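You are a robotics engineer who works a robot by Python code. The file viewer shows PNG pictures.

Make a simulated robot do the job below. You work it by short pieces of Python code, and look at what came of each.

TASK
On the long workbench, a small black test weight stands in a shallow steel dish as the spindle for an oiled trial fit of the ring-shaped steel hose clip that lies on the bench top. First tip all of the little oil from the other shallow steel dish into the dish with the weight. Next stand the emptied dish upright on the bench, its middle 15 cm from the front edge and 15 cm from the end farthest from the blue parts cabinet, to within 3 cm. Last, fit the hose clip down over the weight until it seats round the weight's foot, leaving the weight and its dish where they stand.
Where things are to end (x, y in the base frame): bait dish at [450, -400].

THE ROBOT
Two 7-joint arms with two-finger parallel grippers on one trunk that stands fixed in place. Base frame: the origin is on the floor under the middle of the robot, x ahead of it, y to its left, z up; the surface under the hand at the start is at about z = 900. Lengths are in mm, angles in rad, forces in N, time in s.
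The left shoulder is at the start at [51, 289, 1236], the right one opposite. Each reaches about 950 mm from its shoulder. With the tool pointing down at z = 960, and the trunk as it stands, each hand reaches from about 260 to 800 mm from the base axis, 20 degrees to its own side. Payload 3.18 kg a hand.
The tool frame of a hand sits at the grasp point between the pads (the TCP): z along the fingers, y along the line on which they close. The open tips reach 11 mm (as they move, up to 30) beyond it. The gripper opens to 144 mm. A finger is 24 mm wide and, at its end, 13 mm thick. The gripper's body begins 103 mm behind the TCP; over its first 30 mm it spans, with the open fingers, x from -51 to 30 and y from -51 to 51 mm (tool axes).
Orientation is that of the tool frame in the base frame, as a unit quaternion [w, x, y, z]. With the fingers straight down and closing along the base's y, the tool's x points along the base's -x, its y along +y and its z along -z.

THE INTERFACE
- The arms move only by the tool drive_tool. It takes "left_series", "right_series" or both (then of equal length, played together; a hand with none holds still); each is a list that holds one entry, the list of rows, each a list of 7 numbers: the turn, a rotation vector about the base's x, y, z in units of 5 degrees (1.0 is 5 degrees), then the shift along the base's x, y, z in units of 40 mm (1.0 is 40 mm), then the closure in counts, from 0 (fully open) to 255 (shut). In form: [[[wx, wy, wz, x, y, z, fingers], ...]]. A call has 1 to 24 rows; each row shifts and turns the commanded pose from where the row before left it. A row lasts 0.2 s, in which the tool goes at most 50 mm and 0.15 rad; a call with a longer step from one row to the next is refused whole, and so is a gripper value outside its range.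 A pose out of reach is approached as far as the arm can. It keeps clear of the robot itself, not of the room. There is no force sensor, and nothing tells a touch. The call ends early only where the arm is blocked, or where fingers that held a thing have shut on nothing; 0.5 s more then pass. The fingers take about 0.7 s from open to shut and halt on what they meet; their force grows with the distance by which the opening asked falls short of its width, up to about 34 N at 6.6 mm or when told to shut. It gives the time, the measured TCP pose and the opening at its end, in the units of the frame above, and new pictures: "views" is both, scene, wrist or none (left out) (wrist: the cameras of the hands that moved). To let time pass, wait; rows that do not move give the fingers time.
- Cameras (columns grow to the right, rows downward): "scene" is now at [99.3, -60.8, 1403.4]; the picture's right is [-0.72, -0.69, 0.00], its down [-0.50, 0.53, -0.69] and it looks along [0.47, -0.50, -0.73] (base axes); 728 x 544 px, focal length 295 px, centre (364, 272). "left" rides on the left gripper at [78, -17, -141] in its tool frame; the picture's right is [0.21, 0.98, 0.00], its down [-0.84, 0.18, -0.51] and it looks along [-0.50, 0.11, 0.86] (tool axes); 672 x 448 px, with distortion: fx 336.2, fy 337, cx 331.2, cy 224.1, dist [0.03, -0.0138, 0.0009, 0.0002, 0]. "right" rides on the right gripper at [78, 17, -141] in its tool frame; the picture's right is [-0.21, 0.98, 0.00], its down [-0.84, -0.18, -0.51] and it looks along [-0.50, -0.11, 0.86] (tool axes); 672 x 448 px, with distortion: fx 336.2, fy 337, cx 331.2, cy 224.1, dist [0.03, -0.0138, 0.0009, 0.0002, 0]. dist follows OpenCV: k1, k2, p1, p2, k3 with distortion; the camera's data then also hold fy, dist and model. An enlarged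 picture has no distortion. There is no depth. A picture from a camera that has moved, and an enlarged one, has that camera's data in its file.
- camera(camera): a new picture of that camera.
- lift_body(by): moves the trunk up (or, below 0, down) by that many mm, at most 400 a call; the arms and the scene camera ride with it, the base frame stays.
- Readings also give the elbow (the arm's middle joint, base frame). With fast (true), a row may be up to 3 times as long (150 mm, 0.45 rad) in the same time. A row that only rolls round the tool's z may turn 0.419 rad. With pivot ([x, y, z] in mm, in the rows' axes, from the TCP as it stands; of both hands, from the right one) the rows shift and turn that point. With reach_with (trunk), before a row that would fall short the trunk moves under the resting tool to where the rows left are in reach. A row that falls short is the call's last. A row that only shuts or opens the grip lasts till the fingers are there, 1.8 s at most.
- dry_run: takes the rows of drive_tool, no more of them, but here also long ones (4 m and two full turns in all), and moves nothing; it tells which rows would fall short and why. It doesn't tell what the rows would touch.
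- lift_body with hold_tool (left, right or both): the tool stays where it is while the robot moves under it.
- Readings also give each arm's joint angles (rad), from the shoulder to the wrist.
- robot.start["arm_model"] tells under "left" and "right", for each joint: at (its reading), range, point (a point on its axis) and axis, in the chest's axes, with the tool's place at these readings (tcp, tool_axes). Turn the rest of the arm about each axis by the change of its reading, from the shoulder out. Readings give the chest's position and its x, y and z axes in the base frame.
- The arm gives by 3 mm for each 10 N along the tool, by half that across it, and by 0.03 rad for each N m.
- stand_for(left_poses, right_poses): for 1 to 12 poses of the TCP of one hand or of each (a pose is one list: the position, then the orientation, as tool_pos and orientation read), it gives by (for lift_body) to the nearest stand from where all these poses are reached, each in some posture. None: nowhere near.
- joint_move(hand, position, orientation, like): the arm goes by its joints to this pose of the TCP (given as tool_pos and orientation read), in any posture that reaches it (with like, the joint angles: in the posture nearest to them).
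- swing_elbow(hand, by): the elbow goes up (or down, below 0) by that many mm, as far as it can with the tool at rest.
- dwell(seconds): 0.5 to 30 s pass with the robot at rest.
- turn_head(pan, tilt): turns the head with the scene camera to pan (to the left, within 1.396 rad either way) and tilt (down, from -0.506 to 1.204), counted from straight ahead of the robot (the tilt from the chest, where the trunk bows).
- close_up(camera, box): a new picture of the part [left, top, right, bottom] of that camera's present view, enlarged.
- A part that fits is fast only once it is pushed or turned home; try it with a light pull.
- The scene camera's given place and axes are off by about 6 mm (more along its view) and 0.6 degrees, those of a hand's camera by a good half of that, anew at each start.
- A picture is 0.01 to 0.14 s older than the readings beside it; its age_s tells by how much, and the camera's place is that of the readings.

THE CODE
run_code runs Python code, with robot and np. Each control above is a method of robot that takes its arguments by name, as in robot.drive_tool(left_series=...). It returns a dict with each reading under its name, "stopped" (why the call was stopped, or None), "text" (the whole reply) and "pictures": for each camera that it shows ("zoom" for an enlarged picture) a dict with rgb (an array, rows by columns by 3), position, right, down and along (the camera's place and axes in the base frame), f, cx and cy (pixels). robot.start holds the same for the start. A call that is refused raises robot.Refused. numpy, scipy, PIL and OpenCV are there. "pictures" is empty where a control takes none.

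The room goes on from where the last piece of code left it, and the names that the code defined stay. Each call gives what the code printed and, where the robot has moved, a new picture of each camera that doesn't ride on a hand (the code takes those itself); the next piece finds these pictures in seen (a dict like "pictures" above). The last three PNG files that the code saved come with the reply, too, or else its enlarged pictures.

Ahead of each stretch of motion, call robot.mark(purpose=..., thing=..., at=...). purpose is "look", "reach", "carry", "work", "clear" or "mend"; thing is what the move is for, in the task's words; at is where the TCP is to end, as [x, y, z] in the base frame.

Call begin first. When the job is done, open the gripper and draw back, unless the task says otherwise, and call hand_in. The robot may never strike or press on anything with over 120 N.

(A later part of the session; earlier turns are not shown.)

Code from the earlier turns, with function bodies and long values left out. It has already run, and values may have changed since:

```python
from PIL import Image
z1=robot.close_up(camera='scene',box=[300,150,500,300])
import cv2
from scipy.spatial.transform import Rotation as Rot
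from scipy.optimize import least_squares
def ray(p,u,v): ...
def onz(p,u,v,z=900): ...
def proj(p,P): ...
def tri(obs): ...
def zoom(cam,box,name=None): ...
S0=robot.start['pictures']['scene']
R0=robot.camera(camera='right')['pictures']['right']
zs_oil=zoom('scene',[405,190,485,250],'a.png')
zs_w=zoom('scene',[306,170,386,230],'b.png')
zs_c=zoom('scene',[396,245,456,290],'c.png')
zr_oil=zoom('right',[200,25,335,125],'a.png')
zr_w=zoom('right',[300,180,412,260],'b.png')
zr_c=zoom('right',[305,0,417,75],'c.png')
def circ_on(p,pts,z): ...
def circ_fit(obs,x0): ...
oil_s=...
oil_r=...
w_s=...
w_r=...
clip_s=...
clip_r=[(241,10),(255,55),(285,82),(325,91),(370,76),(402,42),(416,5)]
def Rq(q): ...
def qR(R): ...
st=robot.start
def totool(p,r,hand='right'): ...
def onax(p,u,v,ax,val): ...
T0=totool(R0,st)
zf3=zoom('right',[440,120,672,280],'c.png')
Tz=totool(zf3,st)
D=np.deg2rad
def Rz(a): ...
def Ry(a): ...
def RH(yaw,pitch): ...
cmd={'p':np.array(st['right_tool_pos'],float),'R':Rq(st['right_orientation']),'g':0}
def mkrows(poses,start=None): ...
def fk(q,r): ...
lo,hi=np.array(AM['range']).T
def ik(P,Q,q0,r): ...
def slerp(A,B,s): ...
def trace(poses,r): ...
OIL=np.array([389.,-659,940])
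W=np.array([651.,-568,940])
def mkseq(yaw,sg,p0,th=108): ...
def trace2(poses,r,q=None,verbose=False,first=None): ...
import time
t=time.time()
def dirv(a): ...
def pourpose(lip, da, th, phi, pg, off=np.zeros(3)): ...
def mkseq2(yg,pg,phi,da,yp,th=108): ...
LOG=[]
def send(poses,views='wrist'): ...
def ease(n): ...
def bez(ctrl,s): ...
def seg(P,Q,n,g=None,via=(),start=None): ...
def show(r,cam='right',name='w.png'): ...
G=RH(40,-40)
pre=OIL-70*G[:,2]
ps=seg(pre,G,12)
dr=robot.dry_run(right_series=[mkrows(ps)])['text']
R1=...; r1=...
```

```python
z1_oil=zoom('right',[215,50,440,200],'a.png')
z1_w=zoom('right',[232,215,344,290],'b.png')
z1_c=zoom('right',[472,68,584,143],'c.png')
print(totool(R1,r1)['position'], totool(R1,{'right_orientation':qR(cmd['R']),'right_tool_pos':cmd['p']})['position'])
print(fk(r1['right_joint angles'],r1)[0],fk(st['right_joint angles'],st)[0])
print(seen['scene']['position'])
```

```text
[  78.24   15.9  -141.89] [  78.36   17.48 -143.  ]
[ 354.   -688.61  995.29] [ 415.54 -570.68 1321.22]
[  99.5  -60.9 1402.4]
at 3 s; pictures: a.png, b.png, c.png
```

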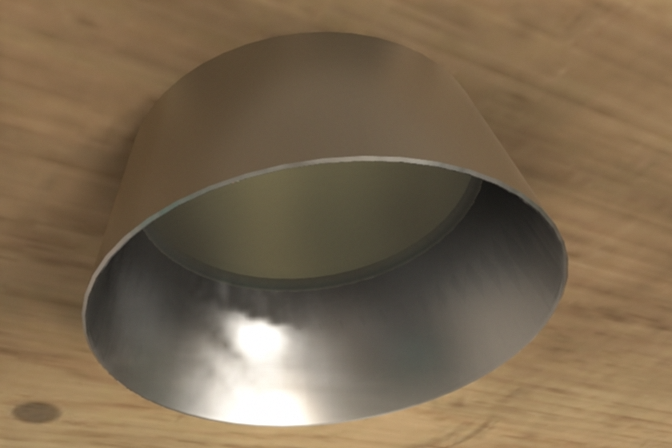

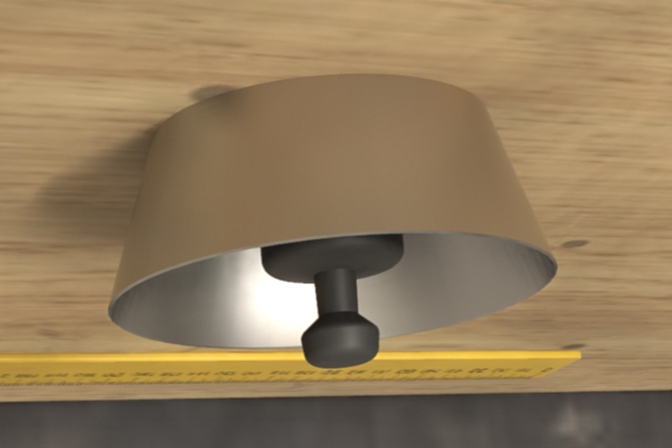

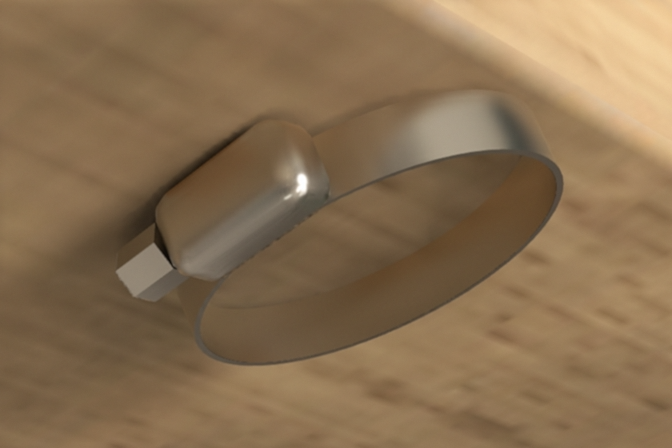

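```python
CN=np.array([78.,17,-141])
AXT=np.array([T0['right'],T0['down'],T0['along']]).T
views={'S0':'scene','R0':'right','R1':'right'}
Z1=z1['pictures']['zoom']
cobs=[('S0',zs_oil,'oilrim',oil_s),('R0',zr_oil,'oilrim',oil_r),('S0',zs_w,'wrim',w_s),('R0',zr_w,'wrim',w_r),
('S0',zs_oil,'oilbase',[(178,385),(205,413),(260,438),(325,448),(385,439),(425,415)]),
('S0',zs_w,'wbase',[(252,355),(290,385),(360,399),(430,388),(475,362)]),
('S0',zs_c,'cliptop',clip_s),('R0',zr_c,'cliptop',clip_r),('S0',zs_c,'clipbase',[(256,315),(275,355),(320,385),(370,396),(420,391),(460,368)]),
('R1',z1_oil,'oilrim',[(83,315),(105,258),(170,206),(260,171),(370,156),(470,171),(540,208),(568,265),(540,333),(470,386),(380,416),(280,425),(180,411),(110,372)]),
('R1',z1_oil,'oilbase',[(170,88),(230,51),(320,32),(400,45),(445,70)]),
('R1',z1_w,'wrim',[(109,311),(140,280),(230,250),(330,235),(420,231),(510,238),(557,264),(520,298),(440,328),(250,348),(160,341)]),
('R1',z1_w,'wbase',[(175,113),(250,87),(360,73),(440,81),(475,94)]),
('R1',z1_c,'cliptop',[(196,330),(212,293),(370,182),(440,159),(505,150),(550,159),(563,190),(540,235),(470,291),(370,341),(260,365),(215,357)]),
]
pobs=[('S0',Z1,'k1',(380,203)),('R0',R0,'k1',(278,160)),('R1',R1,'k1',(227,188.5)),
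('S0',Z1,'k2',(298,423)),('R0',zr_c,'k2',(615,327)),
('S0',Z1,'k3',(134,377)),('R0',R0,'k3',(439,124)),
('S0',Z1,'k4',(31,296)),('R0',R0,'k4',(438,192)),('R1',R1,'k4',(430,213)),
('S0',zs_oil,'k5',(493,505)),('R0',R0,'k5',(266,12)),('R1',R1,'k5',(414,28)),
('S0',zs_oil,'k6',(540,322)),('R0',zr_oil,'k6',(119,122)),('R1',R1,'k6',(246,21))]
fobs=[(Tz,(119,84),(1,1,0)),(Tz,(118,214),(-1,1,0)),(Tz,(300,406),(-1,1,1)),(Tz,(324,246),(1,1,1)),
(T0,(177,208),(1,-1,0)),(T0,(194,243),(-1,-1,0)),(T0,(136,329),(-1,-1,1)),(T0,(107,287),(1,-1,1))]
def corr(p,c):
    A=np.array([p['right'],p['down'],p['along']]).T
    q=dict(p);q['position']=np.array(p['position'])+A@c[:3]
    B=A@Rot.from_rotvec(D(c[3:6])).as_matrix();q['right'],q['down'],q['along']=B.T;return q
P0={'scene':np.zeros(6),'right':np.zeros(6),'zb':[900.],'oil':[389.,-659],'w':[651.,-568],'dish':[40.,52,40.5],'clip':[324.,-508,9,21],'fing':[11.,8,-50]}
def circles(x):
    zb=x['zb'][0];h,rt,rb=x['dish']
    return {'oilrim':([*x['oil'],zb+h],rt),'oilbase':([*x['oil'],zb],rb),'wrim':([*x['w'],zb+h],rt),'wbase':([*x['w'],zb],rb),
    'cliptop':([*x['clip'][:2],zb+x['clip'][2]],x['clip'][3]),'clipbase':([*x['clip'][:2],zb],x['clip'][3])}
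tt=np.linspace(0,2*np.pi,361)
def ring(c,r,Q=np.eye(3)):return np.array(c)+r*np.stack([np.cos(tt),np.sin(tt),0*tt],1)@Q.T
def cdist(p,P,pts):
    U=proj(p,P);pts=np.array(pts,float);M=(U[1:]+U[:-1])/2;T=U[1:]-U[:-1];T/=np.linalg.norm(T,axis=1)[:,None]
    i=np.argmin(((pts[:,None]-M[None])**2).sum(2),1);e=pts-M[i];return e[:,0]*T[i,1]-e[:,1]*T[i,0]
def BA(usef=True):
    P=dict(P0)
    for v in views:P[v]=np.zeros(6)
    for v,p,k,uv in pobs:
        if k not in P:P[k]=onz(p,*uv)[:2]
    keys=list(P);sz=np.cumsum([0]+[len(P[k]) for k in keys])
    un=lambda a:{k:a[sz[i]:sz[i+1]] for i,k in enumerate(keys)}
    def res(a):
        x=un(a);C=circles(x)
        o=[x['scene']/[5,5,7,.5,.5,.5],x['right']/[3,3,4,.3,.3,.3],(x['zb']-900)/3]
        for v in views:o.append(x[v]/[.8,.8,.8,.08,.08,.08])
        for v,p,k,pts in cobs:o.append(cdist(corr(p,x[views[v]]+x[v]),ring(*C[k]),pts)/2)
        for v,p,k,uv in pobs:o.append((proj(corr(p,x[views[v]]+x[v]),[*x[k],x['zb'][0]])[0]-uv)/(0.7 if p['f']<400 else 1.5))
        if usef:
          for p,uv,(sx,sy,iz) in fobs:o.append((proj(corr({**p,'position':CN},x['right']),[sx*x['fing'][0],sy*71.9,x['fing'][1+iz]])[0]-uv)/(1.5 if p['f']<400 else 4))
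        return np.concatenate(o)
    s=least_squares(res,np.concatenate([np.array(P[k],float) for k in keys]),loss='soft_l1')
    print('cost',s.cost,len(s.fun),np.abs(s.fun).max());return un(s.x)
for uf in(False,True):
    X=BA(uf);print({k:v for k,v in X.items() if k[0]!='k'});print('cam in tool',CN+AXT@X['right'][:3])
```

```text
cost 148.66260019255157 195 79.2927756782342
{'scene': array([ 2.59,  0.31,  0.77,  0.03, -0.07,  0.4 ]), 'right': array([ 4.81,  3.84,  2.49, -0.19,  0.02, -0.49]), 'zb': array([900.43]), 'oil': array([ 386.75, -658.11]), 'w': array([ 648.91, -567.81]), 'dish': array([40.11, 51.92, 40.19]), 'clip': array([ 321.25, -507.46,    9.3 ,   20.89]), 'fing': array([ 21.38,  11.7 , -85.78]), 'S0': array([ 0.06,  0.01,  0.01,  0.  , -0.  ,  0.01]), 'R0': array([-0.26,  0.48,  0.06, -0.02, -0.07,  0.02]), 'R1': array([ 0.5 , -0.26,  0.03,  0.  ,  0.07, -0.05])}
cam in tool [  72.53   20.76 -140.8 ]
cost 156.14126915159736 211 79.31564500649318
{'scene': array([ 1.97, -2.43,  2.81,  0.05, -0.03,  0.43]), 'right': array([ 3.06,  6.14,  3.09, -0.17,  0.02, -0.39]), 'zb': array([902.18]), 'oil': array([ 388.51, -659.42]), 'w': array([ 650.2 , -569.55]), 'dish': array([40.03, 51.81, 40.12]), 'clip': array([ 323.24, -508.93,    9.36,   20.85]), 'fing': array([ 10.56,   4.82, -52.74]), 'S0': array([ 0.05, -0.06,  0.03,  0.  , -0.  ,  0.01]), 'R0': array([-0.14,  0.58,  0.07, -0.02, -0.04,  0.01]), 'R1': array([ 0.5 , -0.51, -0.06, -0.02,  0.05, -0.09])}
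cam in tool [  70.66   18.58 -141.45]
at 3 s; pictures: none, as the robot has not moved
```

```python
pobs=[o if not(o[0]=='R1' and o[2]=='k4') else ('R1',R1,'k3',(430,213)) for o in pobs]
X=BA(True);print({k:v for k,v in X.items() if k[0]!='k'});print('cam in tool',CN+AXT@X['right'][:3])
def cc(v,p):return corr(p,X[views[v]]+X[v])
wc=np.array([*X['w'],940])
def vplane(p,u,v,c):
    n=np.array(c)-p['position'];n[2]=0;n/=np.linalg.norm(n);d=ray(p,u,v);P=p['position']+d*((np.array(c)-p['position'])@n)/(d@n)
    return round((P-c)@np.cross([0,0,1],n),1),round(P[2],1)
p=cc('R1',z1_w)
for n,uv in[('knobtop',(340,367)),('knobL',(302,340)),('knobR',(380,338)),('bodyL',(261,252)),('bodyR',(403,240)),('shoulder',(335,277))]:print(n,vplane(p,*uv,wc))
p=cc('R0',zr_w)
for n,uv in[('bodyL',(288,195)),('bodyR',(391,195)),('knobL',(317,248)),('knobR',(375,248))]:print(n,vplane(p,*uv,wc))
p=cc('S0',zs_w)
for n,uv in[('bodyL',(314,260)),('bodyR',(419,260)),('knobL',(333,187)),('knobR',(389,187))]:print(n,vplane(p,*uv,wc))
print('foot',circ_on(cc('R0',zr_w),[(288,170),(303,144),(335,131),(370,142)],X['zb'][0]+1))
for z in (904,906,908):print('oil level',z,circ_on(cc('R1',z1_oil),[(145,233),(185,268),(280,290),(380,276),(450,235),(480,187)],z))
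print('corner',onz(cc('S0',S0),356,349,X['zb'][0]))
```

```text
cost 39.69642130638644 211 3.078599270109109
{'scene': array([ 2.01, -2.81,  2.38,  0.02, -0.04,  0.45]), 'right': array([ 3.06,  6.17,  3.07, -0.16,  0.02, -0.39]), 'zb': array([902.17]), 'oil': array([ 388.47, -659.4 ]), 'w': array([ 650.19, -569.53]), 'dish': array([40.04, 51.81, 40.12]), 'clip': array([ 323.19, -508.91,    9.34,   20.86]), 'fing': array([ 10.56,   4.8 , -52.75]), 'S0': array([ 0.05, -0.06,  0.03,  0.  , -0.  ,  0.01]), 'R0': array([-0.12,  0.59,  0.08, -0.02, -0.05,  0.02]), 'R1': array([ 0.5 , -0.51, -0.07, -0.01,  0.05, -0.11])}
cam in tool [  70.64   18.57 -141.48]
knobtop (np.float64(-0.7), np.float64(959.4))
knobL (np.float64(-8.9), np.float64(952.2))
knobR (np.float64(9.0), np.float64(953.6))
bodyL (np.float64(-16.7), np.float64(930.2))
bodyR (np.float64(16.6), np.float64(930.8))
shoulder (np.float64(-0.1), np.float64(938.0))
bodyL (np.float64(-16.8), np.float64(915.1))
bodyR (np.float64(16.8), np.float64(924.2))
knobL (np.float64(-9.1), np.float64(951.5))
knobR (np.float64(8.9), np.float64(956.1))
bodyL (np.float64(16.3), np.float64(928.2))
bodyR (np.float64(-17.2), np.float64(926.5))
knobL (np.float64(8.7), np.float64(954.2))
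knobR (np.float64(-8.8), np.float64(953.3))
foot (array([ 651.4 , -569.62,   16.39]), np.float64(0.06125503162363799))
oil level 904 (array([ 392.85, -656.25,   41.69]), np.float64(0.7425103208232784))
oil level 906 (array([ 390.73, -657.7 ,   41.15]), np.float64(0.7328373315302414))
oil level 908 (array([ 388.6 , -659.14,   40.6 ]), np.float64(0.7231643440178956))
corner [ 302.54 -253.58  902.17]
at 3 s; pictures: none, as the robot has not moved
```

```python
OIL=np.array([388.5,-659.4,940.5]);W=np.array([650.3,-569.5,942.])
robot.mark(purpose='reach',thing='steel dish with the oil',at=OIL.tolist())
ps=seg(OIL,G,6,g=30)+[(OIL,G,g) for g in(52,66,78,92,110,110)]
r2=send(ps);R2=show(r2)
zs=zoom('scene',[400,160,520,250],'a.png')
```

```text
t 6.2 stopped None pos [389.7, -658.3, 941.1] err [1.2 1.1 0.6] [ 0.09  0.23 -0.12] w 102.8 q [1.234, 1.876, -1.634, 1.614, -1.011, 1.052, 1.48] elbow [-25.9, -644.0, 1260.4] chest [31.9, -1.3, 1235.7]
at 6 s; pictures: scene, w.png, a.png
```

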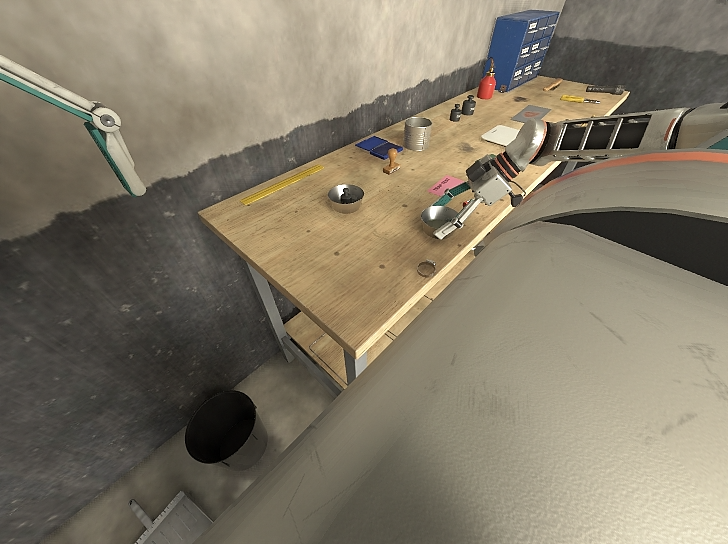

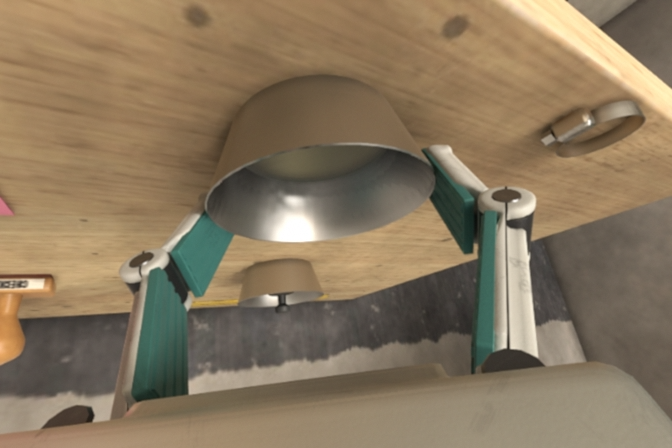

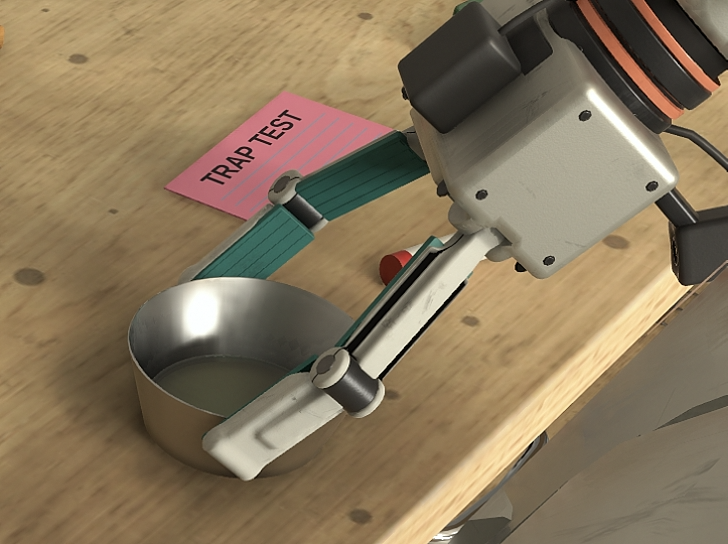

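```python
def toolcam(p):
    q=dict(p);q['position']=CN;q['right'],q['down'],q['along']=AXT.T;return corr(q,X['right'])
def overlay(p,curves,name,scale=1):
    im=np.ascontiguousarray(p['rgb'].copy())
    if scale!=1: im=cv2.resize(im,None,fx=scale,fy=scale,interpolation=cv2.INTER_CUBIC)
    for P in curves:
        for u,v in proj(p,P)[::(4 if len(np.atleast_2d(P))>100 else 1)]*scale:
            if abs(u)<5000 and abs(v)<5000: cv2.circle(im,(int(round(u)),int(round(v))),1,(255,0,0),-1)
    Image.fromarray(im).save(name)
z2=zoom('right',[180,60,480,260])
Qd=G.T # dish axes in tool frame
rimpts=[(206,207),(225,177),(280,152),(340,143),(400,151),(435,178),(415,211),(360,235),(295,242),(235,234)]
basepts=[(240,105),(275,82),(320,74),(360,82),(383,96)]
def fitdish(p,rimpts,basepts):
    t=toolcam(p)
    def f(a):
        Q=G.T@Rot.from_rotvec([D(a[3]),D(a[4]),0]).as_matrix()
        return np.r_[cdist(t,ring(a[:3],51.8,Q),rimpts),cdist(t,ring(a[:3]-40*Q[:,2],40.1,Q),basepts)]
    s=least_squares(f,np.zeros(5)+.1);return s.x,np.abs(s.fun).max()
a,e=fitdish(R2,rimpts,basepts);print(a,e)
OFF=a[:3]
overlay(toolcam(z2),[ring(OFF,51.8,Qd),ring(OFF-40*Qd[:,2],40.1,Qd)],'a.png')
DA,PHI,PG=68,30,-40
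dP=dirv(DA);LIP=W+29*dirv(DA+90)
def lipat(th):
    back=np.interp(th,[0,20,45,70,90,120],[22,14,8,4,1,0]);h=np.interp(th,[0,20,45,60,75,90,120],[58,48,33,24,17,15,15])
    return LIP-dP*back+[0,0,h]
def PP(th):return (*pourpose(lipat(th),DA,th,PHI,PG,OFF),110)
def dishpts(c,Q):return np.vstack([ring(c-Q[:,2]*h,51.8-11.7*h/40,Q)[::4] for h in np.linspace(0,40,9)]+[ring(c-Q[:,2]*40,r,Q)[::6] for r in(10,20,30)])
def fingerpts(w,tip):
    o=[]
    for s in(-1,1):
        for z in np.linspace(tip-75,tip,16):
            for x in(-13,0,13):
                for y in(0,13 if z>tip-15 else (17 if z>tip-50 else 25)):o.append([x,s*(w/2+y),z])
    return np.array(o)
from scipy.spatial import cKDTree
tree=cKDTree(np.vstack([ring(W,51.8),ring(W+[0,0,17],9),ring(W+[0,0,10],9),ring(W+[0,0,-4],17)]))
for th in(0,10,20,30,45,60,75,90,105,115):
    P,R,_=PP(th)
    print(th,np.round(P),'dish clr',round(tree.query(dishpts(P+R@OFF,R@Qd))[0].min(),1),'finger clr',round(tree.query(P+fingerpts(103,24)@R.T)[0].min(),1))
print(robot.dry_run(right_series=[mkrows([(OIL+[0,0,60],G,110)]+[PP(t) for t in(0,10,20,30,45,60,75,90,100,105,110,115,120)])])['text'])
```

```text
[-0.66 -0.47 -1.64  0.24  0.1 ] 1.4800000838932585
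0 [ 596. -627.  998.] dish clr 18.0 finger clr 42.9
10 [ 598. -622. 1002.] dish clr 15.8 finger clr 41.8
20 [ 600. -617. 1006.] dish clr 14.6 finger clr 39.8
30 [ 602. -611. 1008.] dish clr 13.3 finger clr 35.9
45 [ 606. -601. 1010.] dish clr 13.2 finger clr 29.8
60 [ 611. -589. 1010.] dish clr 10.9 finger clr 24.2
75 [ 616. -575. 1008.] dish clr 4.1 finger clr 20.7
90 [ 622. -561. 1008.] dish clr 2.1 finger clr 21.3
105 [ 627. -548. 1007.] dish clr 1.9 finger clr 23.8
115 [ 631. -540. 1004.] dish clr 1.8 finger clr 25.2
every row is in reach
at 6 s; pictures: scene, a.png
```

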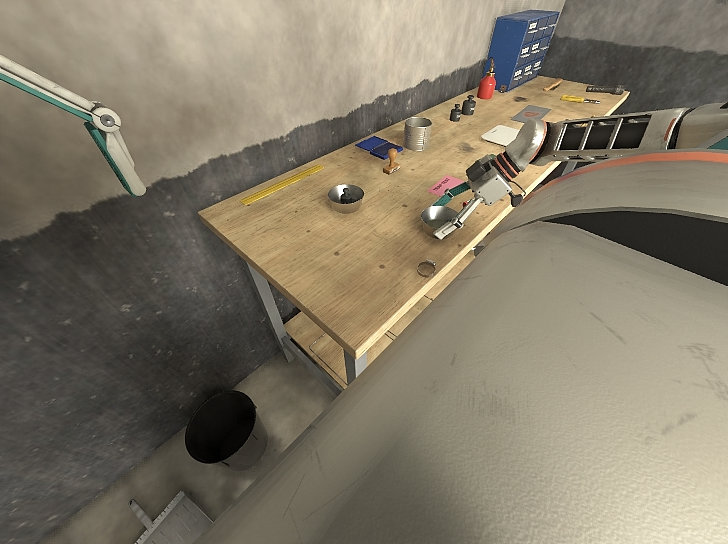

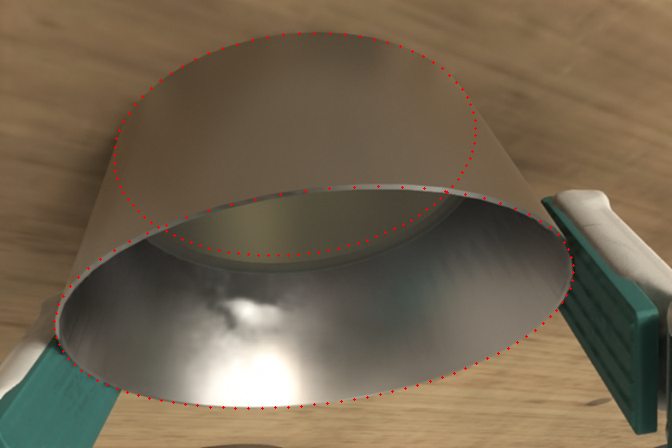

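```python
from scipy.interpolate import PchipInterpolator as PC
fb=PC([0,20,45,70,90,120],[22,17,12,9,8,6]);fh=PC([0,20,45,60,75,90,120],[58,48,34,28,24,23,23])
def lipat(th):return LIP-dP*fb(th)+[0,0,float(fh(th))]
for th in(0,20,45,60,75,90,105,115):
    P,R,_=PP(th);print(th,round(tree.query(dishpts(P+R@OFF,R@Qd))[0].min(),1),end='; ')
P,R,_=PP(0)
ps=seg(P,R,14,via=[OIL+[0,0,75],OIL+[20,3,80]])+[PP(32*s) for s in ease(7)]
print([round(tree.query(dishpts(P+R@OFF,R@Qd))[0].min()) for P,R,_ in ps])
dr=robot.dry_run(right_series=[mkrows(ps)])['text'];print(dr)
if 'every row' in dr:
    robot.mark(purpose='carry',thing='steel dish with the oil',at=ps[-1][0].tolist())
    r3=send(ps);R3=show(r3)
    overlay(toolcam(R3),[ring(OFF,51.8,Qd),ring(OFF-40*Qd[:,2],40.1,Qd),(ring(W,51.8)-cmd['p'])@cmd['R']],'w.png',1.5)
    zs=zoom('scene',[295,140,415,230],'a.png')
```

```text
0 18.0; 20 14.5; 45 14.6; 60 15.7; 75 11.8; 90 10.6; 105 10.1; 115 9.7; [174, 174, 174, 174, 172, 166, 153, 134, 108, 78, 48, 25, 19, 18, 18, 17, 15, 15, 14, 14, 14]
every row is in reach
t 10.9 stopped None pos [599.8, -612.9, 1008.9] err [-1.47  0.17  0.06] [0.14 0.06 0.1 ] w 102.8 q [1.515, 1.283, -1.464, 1.47, -2.168, 1.553, 2.122] elbow [184.0, -628.6, 1231.5] chest [30.5, 0.2, 1235.7]
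at 11 s; pictures: scene, w.png, a.png
```

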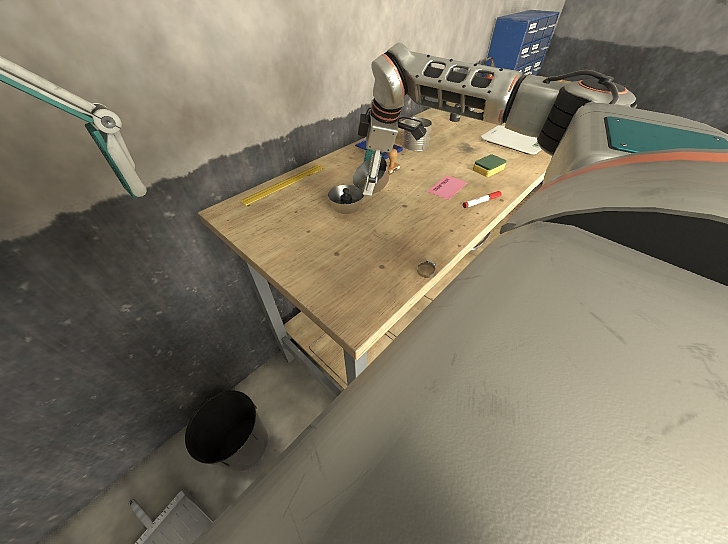

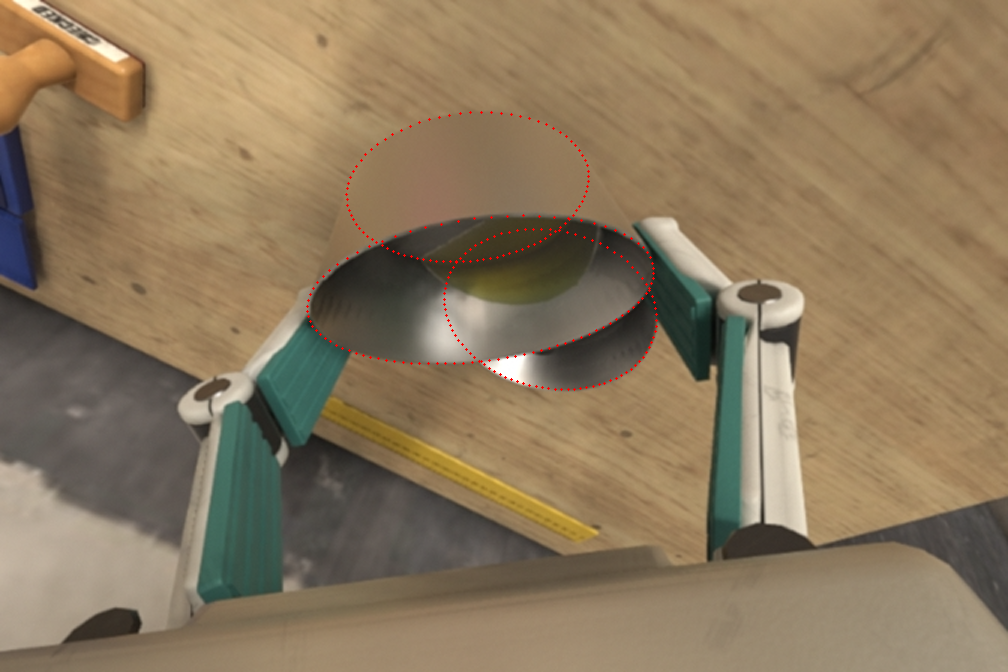

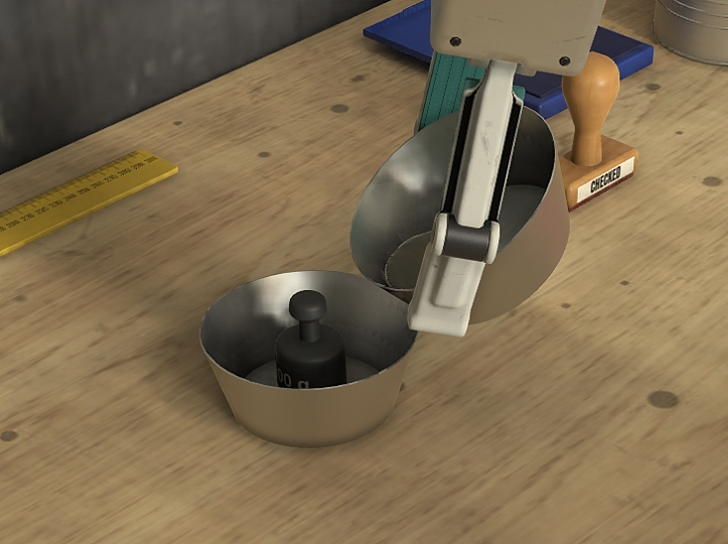

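```python
ps=[PP(32+(72-32)*s) for s in (0.5*ease(22)+0.5*np.arange(1,23)/22)]
dr=robot.dry_run(right_series=[mkrows(ps)])['text'];print(dr)
if 'every row' in dr:
    robot.mark(purpose='work',thing='oil into the dish with the weight',at=PP(106)[0].tolist())
    r4=send(ps);R4=show(r4)
    overlay(toolcam(R4),[ring(OFF,51.8,Qd),(ring(W,51.8)-cmd['p'])@cmd['R']],'w.png',1.5)
    zs=zoom('scene',[295,140,415,230],'a.png')
```

```text
every row is in reach
t 16.1 stopped None pos [612.6, -582.2, 1014.4] err [-0.82  0.79 -0.33] [0.34 0.12 0.15] w 102.8 q [1.824, 0.915, -2.028, 1.492, -2.681, 1.979, 2.197] elbow [289.7, -560.5, 1281.3] chest [30.5, 0.2, 1235.9]
at 17 s; pictures: scene, w.png, a.png
```

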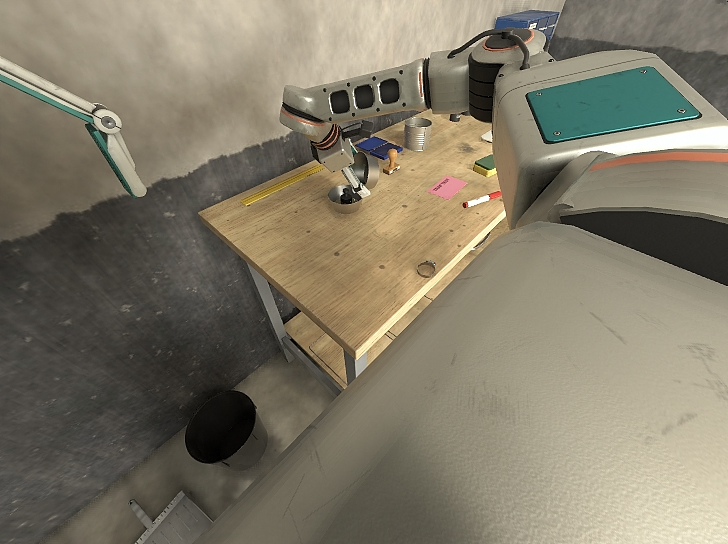

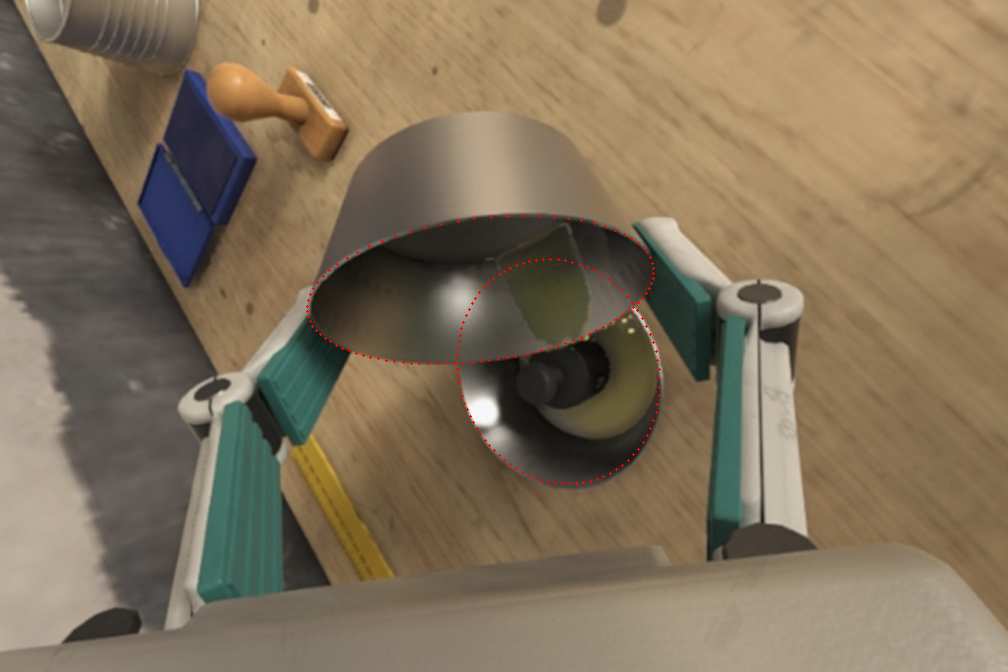

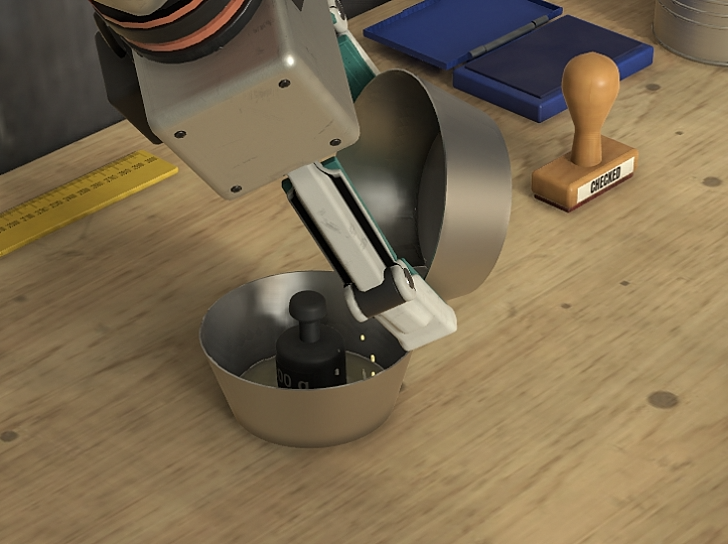

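```python
ps=[PP(72+(104-72)*s) for s in ease(14)]+[PP(104)]*10
dr=robot.dry_run(right_series=[mkrows(ps)])['text'];print(dr)
if 'every row' in dr:
    r5=send(ps);R5=show(r5)
    zw=zoom('right',[180,100,500,400],'w.png')
    zs=zoom('scene',[295,140,415,230],'a.png')
```

```text
every row is in reach
t 22.9 stopped None pos [623.5, -554.0, 1015.4] err [-1.15  1.22  0.23] [ 0.15 -0.06  0.18] w 102.8 q [1.791, 0.513, -2.388, 1.3, -2.864, 2.267, 2.096] elbow [375.7, -447.5, 1283.2] chest [30.5, 0.2, 1235.9]
at 23 s; pictures: scene, w.png, a.png
```

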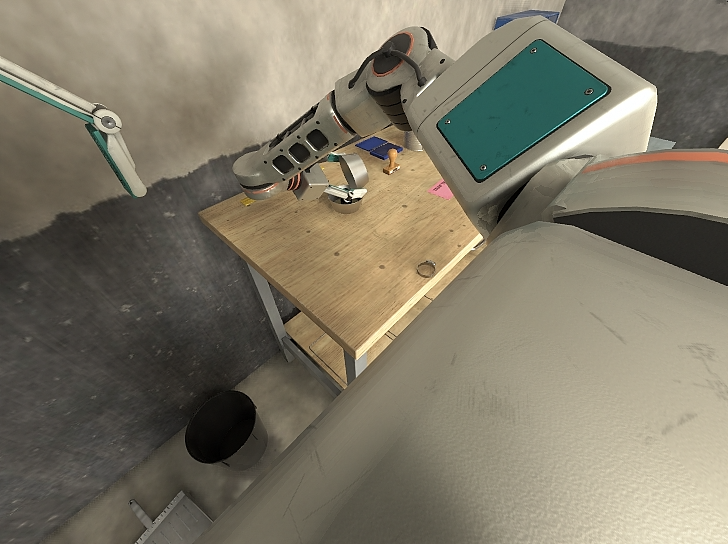

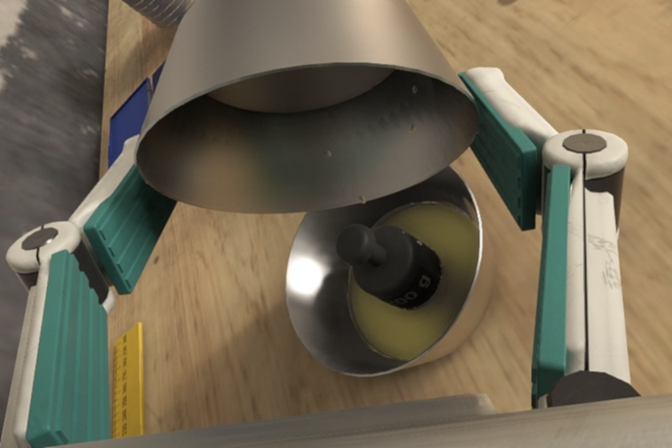

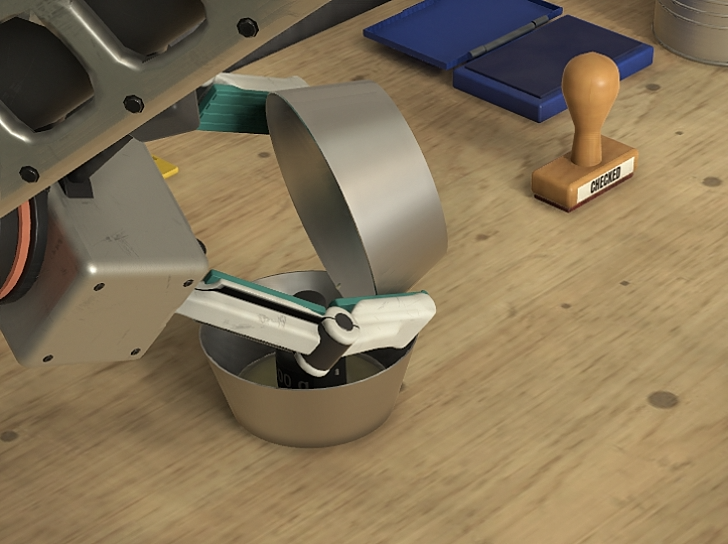

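```python
za=zoom('right',[290,130,450,250],'a.png')
r=robot.dwell(seconds=2)
zb=zoom('right',[290,130,450,250],'b.png')
```

```text
at 25 s; pictures: scene, a.png, b.png
```

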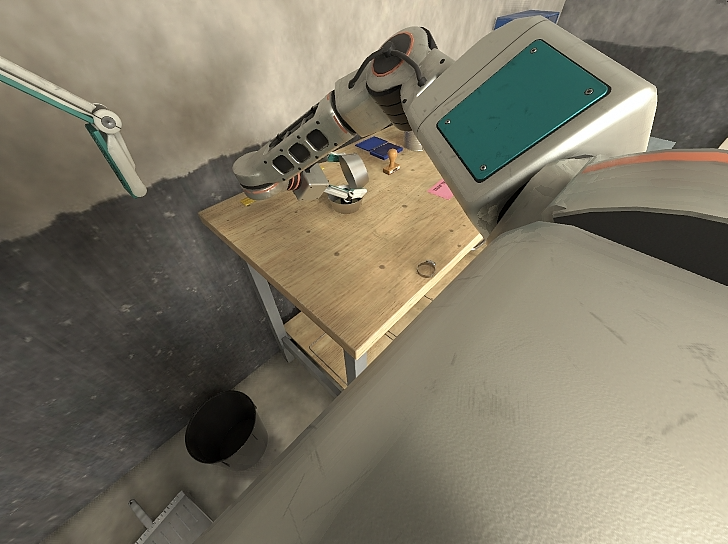

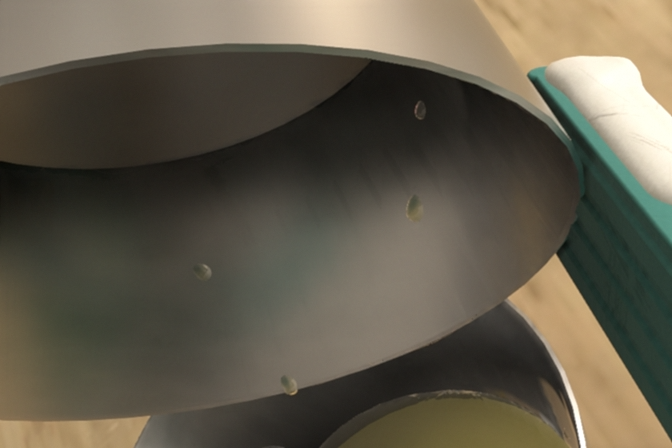

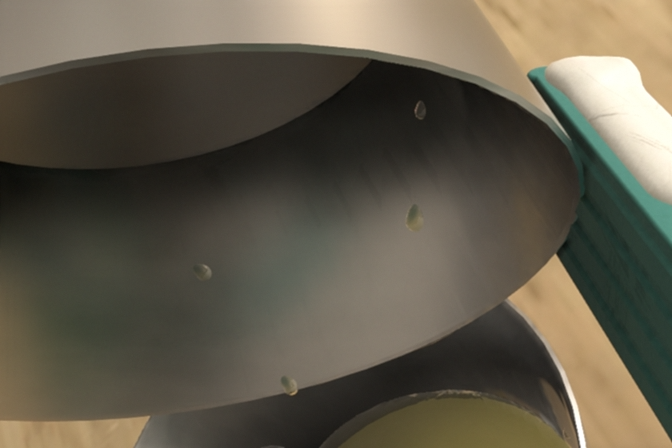

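```python
F=RH(50,-40)
TG=np.array([451.,-401,0])-F@OFF;TG[2]=OIL[2]-0.3
p0,Rs=cmd['p'].copy(),cmd['R'].copy()
n=24;ps=[]
for i,s in enumerate(ease(n)):
    u=min(1,(i+1)/19);u=u*u*(3-2*u)
    ps.append((bez([p0,p0+[-5,-25,45],p0+[-60,0,45],TG+[10,-10,95],TG+[0,0,55],TG+[0,0,15],TG],s),slerp(Rs,F,u),110))
rows=np.array(mkrows(ps))
print(np.linalg.norm(rows[:,:3],axis=1).max()*D(5),np.linalg.norm(rows[:,3:6],axis=1)*40)
clr=[round(tree.query(np.vstack([dishpts(P+R@OFF,R@Qd),P+fingerpts(103,24)@R.T]))[0].min()) for P,R,_ in ps];print(clr)
print([round(dishpts(P+R@OFF,R@Qd)[:,2].min()) for P,R,_ in ps])
dr=robot.dry_run(right_series=[mkrows(ps)])['text'];print(dr)
if 'every row' in dr and min(clr)>=9:
    robot.mark(purpose='carry',thing='emptied dish',at=TG.tolist())
    r6=send(ps);R6=show(r6)
    overlay(toolcam(R6),[ring(OFF,51.8,Qd),ring(OFF-40*Qd[:,2],40.1,Qd)],'w.png',1.5)
    zs=zoom('scene',[300,180,460,300],'a.png')
```

```text
0.14384243607489436 [ 1.55  4.23  6.08  7.24  8.55 11.2  15.44 20.39 24.92 28.07 29.24 28.31
 25.65 21.95 18.02 14.48 11.62  9.34  7.39  5.62  4.01  2.61  1.45  0.47]
[11, 14, 19, 25, 33, 42, 53, 57, 62, 73, 87, 99, 107, 117, 127, 133, 137, 137, 136, 136, 136, 135, 135, 135]
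[966, 970, 975, 981, 987, 992, 996, 994, 990, 985, 979, 971, 963, 955, 946, 938, 930, 923, 916, 910, 906, 904, 902, 902]
every row is in reach
t 30.0 stopped None pos [449.4, -399.8, 940.9] err [-1.59  0.48  0.7 ] [ 0.03  0.15 -0.09] w 102.8 q [1.562, 1.656, -1.866, 2.143, -1.578, 0.796, 2.361] elbow [50.3, -654.2, 1224.7] chest [31.7, -0.3, 1235.2]
at 31 s; pictures: scene, w.png, a.png
```

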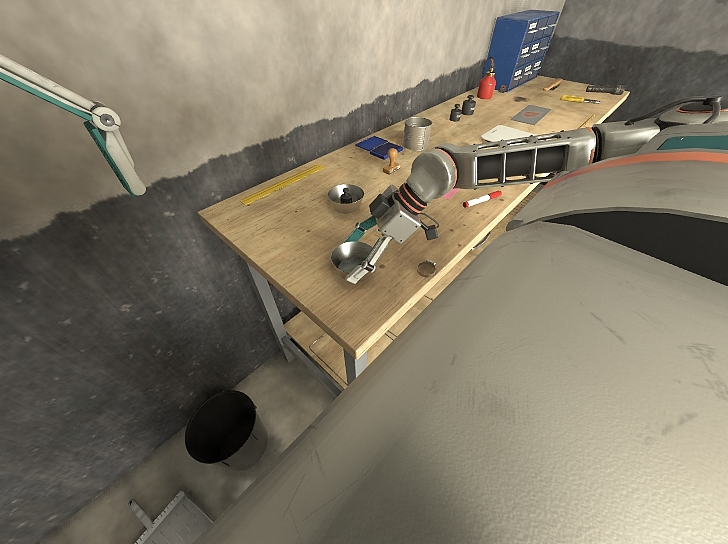

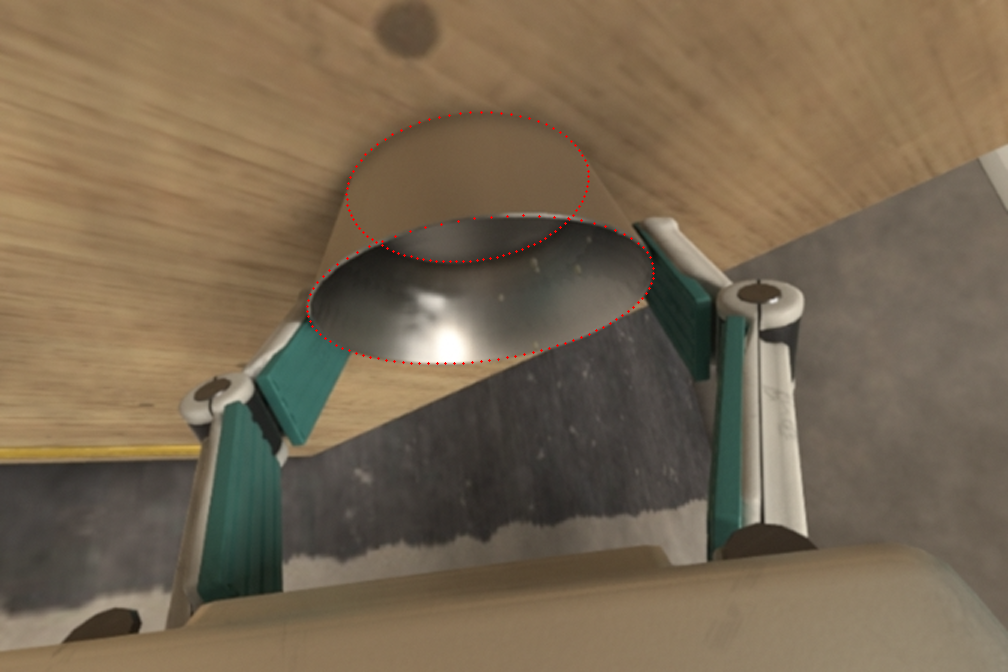

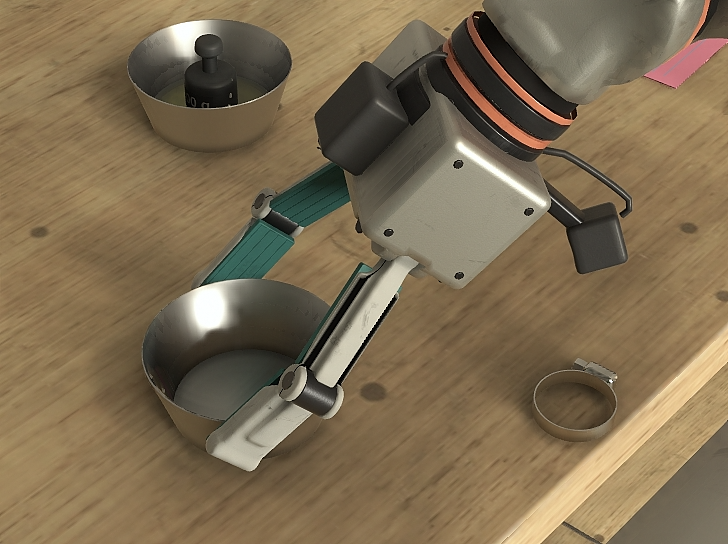

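```python
C=np.array([*X['clip'][:2],911.5])
p=cc('S0',zs_c)
for n,uv,z in[('h1',(411,190),911.5),('h2',(474,220),911.5),('hc',(441,204),911.5),('head',(378,176),910)]:
    d=onz(p,*uv,z)-C;print(n,d,np.rad2deg(np.arctan2(d[1],d[0])),np.linalg.norm(d[:2]))
p=cc('R0',zr_c)
for n,uv,z in[('h1',(229,55),911.5),('h2',(219,2),911.5),('head',(218,98),908),('head',(250,88),908)]:
    d=onz(p,*uv,z)-C;print(n,d,np.rad2deg(np.arctan2(d[1],d[0])),np.linalg.norm(d[:2]))
t=toolcam(z2)
print('pad end at 102.8',onax(t,543,201,1,51.4),onax(t,640,314,1,51.4),onax(t,641,431,1,51.4))
t=toolcam(zf3)
print('pad end open',onax(t,119,84,1,71.7),onax(t,324,246,1,71.7),'tip',onax(t,180,69,0,11))
```

```text
h1 [  9.15 -26.81   0.  ] -71.15010266153469 28.32651618307333
h2 [ -4.61 -28.2    0.  ] -99.28923351624482 28.571058257985154
hc [  2.61 -27.54   0.  ] -84.5768192528842 27.66206349341515
head [ 16.9 -27.1  -1.5] -58.048117761334154 31.938906120452586
h1 [  8.92 -24.61   0.  ] -70.07114372205423 26.176563651448056
h2 [ -1.55 -24.92   0.  ] -93.56847749558624 24.963559484116374
head [ 16.66 -28.6   -3.5 ] -59.7835310541135 33.09817965990874
head [ 16.24 -20.92  -3.5 ] -52.177911164327455 26.48815031087902
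pad end at 102.8 [ 9.51 51.4  20.16] [ 13.27  51.4  -42.42] [ -7.81  51.4  -42.69]
pad end open [10.24 71.7   5.39] [ 12.2   71.7  -53.35] tip [11.   80.9   4.91]
at 31 s; pictures: none, as the robot has not moved
```

```python
GC=RH(93,0)
PC_=np.array([C[0],C[1],962.])
ps=[(TG,F,g) for g in(70,45,25,25)]
n=14
for i,s in enumerate(ease(n)):
    u=np.clip((i+1-2)/(n-3),0,1);u=u*u*(3-2*u);v=np.clip((i+1-7)/5,0,1)
    ps.append((bez([TG,TG-70*F[:,2]+[0,0,20],PC_+[10,10,70],PC_],s),slerp(F,GC,u),25+125*v))
t2=cKDTree(dishpts(TG+F@OFF,np.eye(3)))
clr=[round(t2.query(P+fingerpts(144*(1-g/255),26)@R.T)[0].min()) for P,R,g in ps[3:]];print(clr)
rows=np.array(mkrows(ps));print(np.linalg.norm(rows[:,:3],axis=1).max()*D(5))
dr=robot.dry_run(right_series=[mkrows(ps+[([323,-509,930],GC,150),([340,-520,1020],GC,150),([650,-570,1010],GC,150),([650,-570,930],GC,150),([650,-570,1060],GC,150)])])['text'];print(dr)
if 'every row' in dr and min(clr)>=8:
    robot.mark(purpose='clear',thing='emptied dish',at=TG.tolist())
    r=send(ps[:3],views=None)
    robot.mark(purpose='reach',thing='hose clip',at=[float(C[0]),float(C[1]),931.])
    r7=send(ps[4:]);R7=show(r7)
    z7s=zoom('scene',[375,210,475,290],'a.png')
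    z7=zoom('right',[220,90,420,230],'b.png')
```

```text
[13, 13, 13, 12, 16, 29, 42, 51, 53, 54, 58, 64, 72, 72, 72]
0.1378349952856739
every row is in reach
t 31.8 stopped None pos [450.0, -400.3, 941.5] err [-0.99 -0.02  1.3 ] [ 0.09  0.29 -0.04] w 129.3 q [1.56, 1.655, -1.868, 2.142, -1.574, 0.792, 2.358] elbow [47.9, -655.5, 1226.0] chest [31.8, -0.5, 1235.1]
t 35.2 stopped None pos [323.2, -508.7, 963.0] err [0.01 0.21 1.  ] [ 0.16  0.17 -0.25] w 59.0 q [1.464, 1.744, -1.545, 2.276, -2.171, 1.806, 1.489] elbow [18.7, -653.0, 1239.7] chest [30.8, -0.7, 1237.0]
at 36 s; pictures: scene, w.png, a.png, b.png
```

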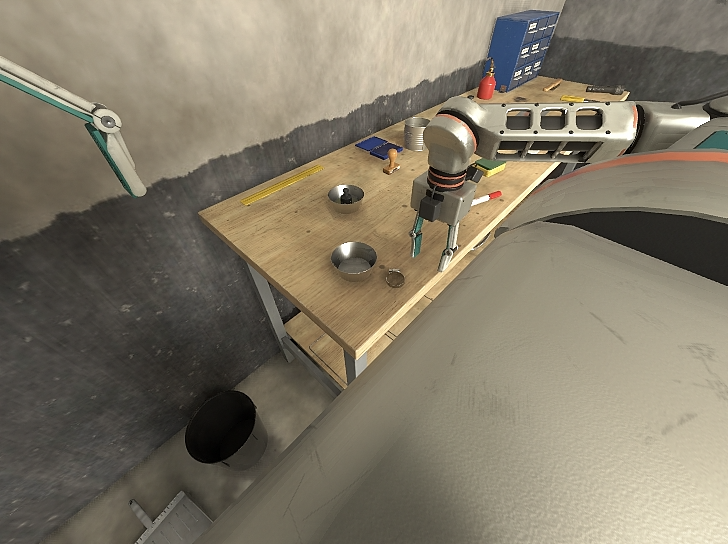

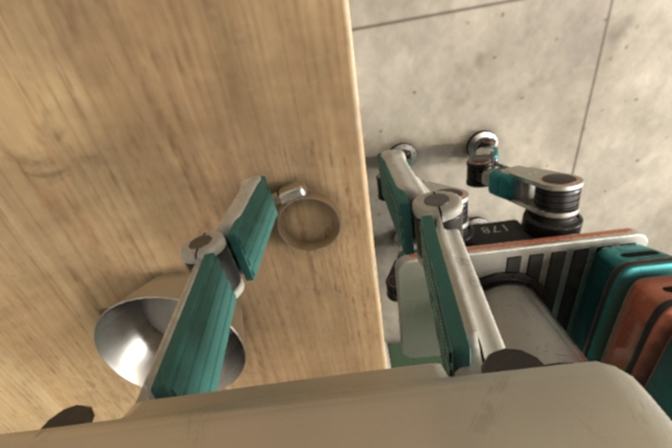

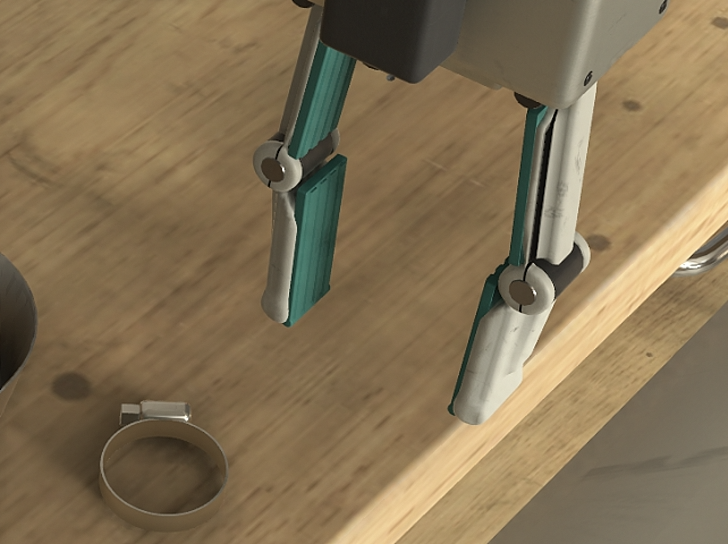

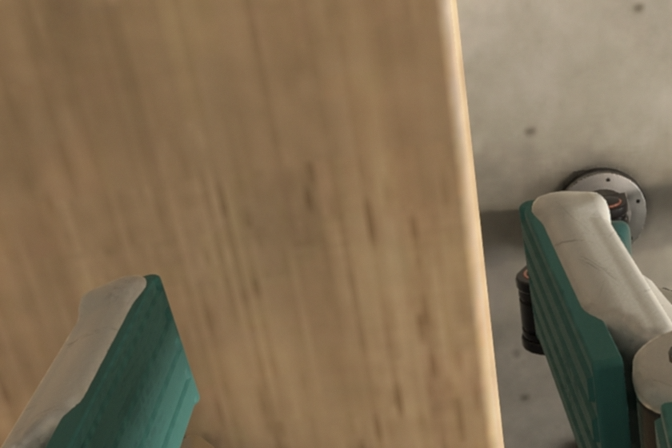

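```python
z7s=zoom('scene',[365,255,425,300],'a.png')
z7c=zoom('right',[245,170,375,257],'b.png')
z7o=zoom('scene',[290,140,510,305],'c.png')
print(r7['text'])
```

```text
time_s: 35.2
left_tool_pos: [419.7, -19.2, 1264.8]
left_orientation: [0.001, -0.001, 1.0, -0.001]
left_grip_width: 144.3
left_joint angles: [2.18, 0.127, -1.51, 1.497, -1.721, 2.15, -2.447]
left_elbow: [349.3, 303.2, 1445.7]
right_tool_pos: [323.2, -508.7, 963.0]
right_orientation: [0.0, 0.724, -0.69, -0.002]
right_grip_width: 59.0
right_joint angles: [1.464, 1.744, -1.545, 2.276, -2.171, 1.806, 1.489]
right_elbow: [18.7, -653.0, 1239.7]
right joints allow a turn about the tool's z of: [1.571, -4.538]
trunk travel left (down, up): [-315.0, 54.0]
chest position: [30.8, -0.7, 1237.0]
chest axes: [[1.0, 0.0, -0.0043], [0.0, 1.0, 0.0], [0.0043, 0.0, 1.0]]
head pan, tilt: [-0.81, 0.813]
at 36 s; pictures: a.png, b.png, c.png
```

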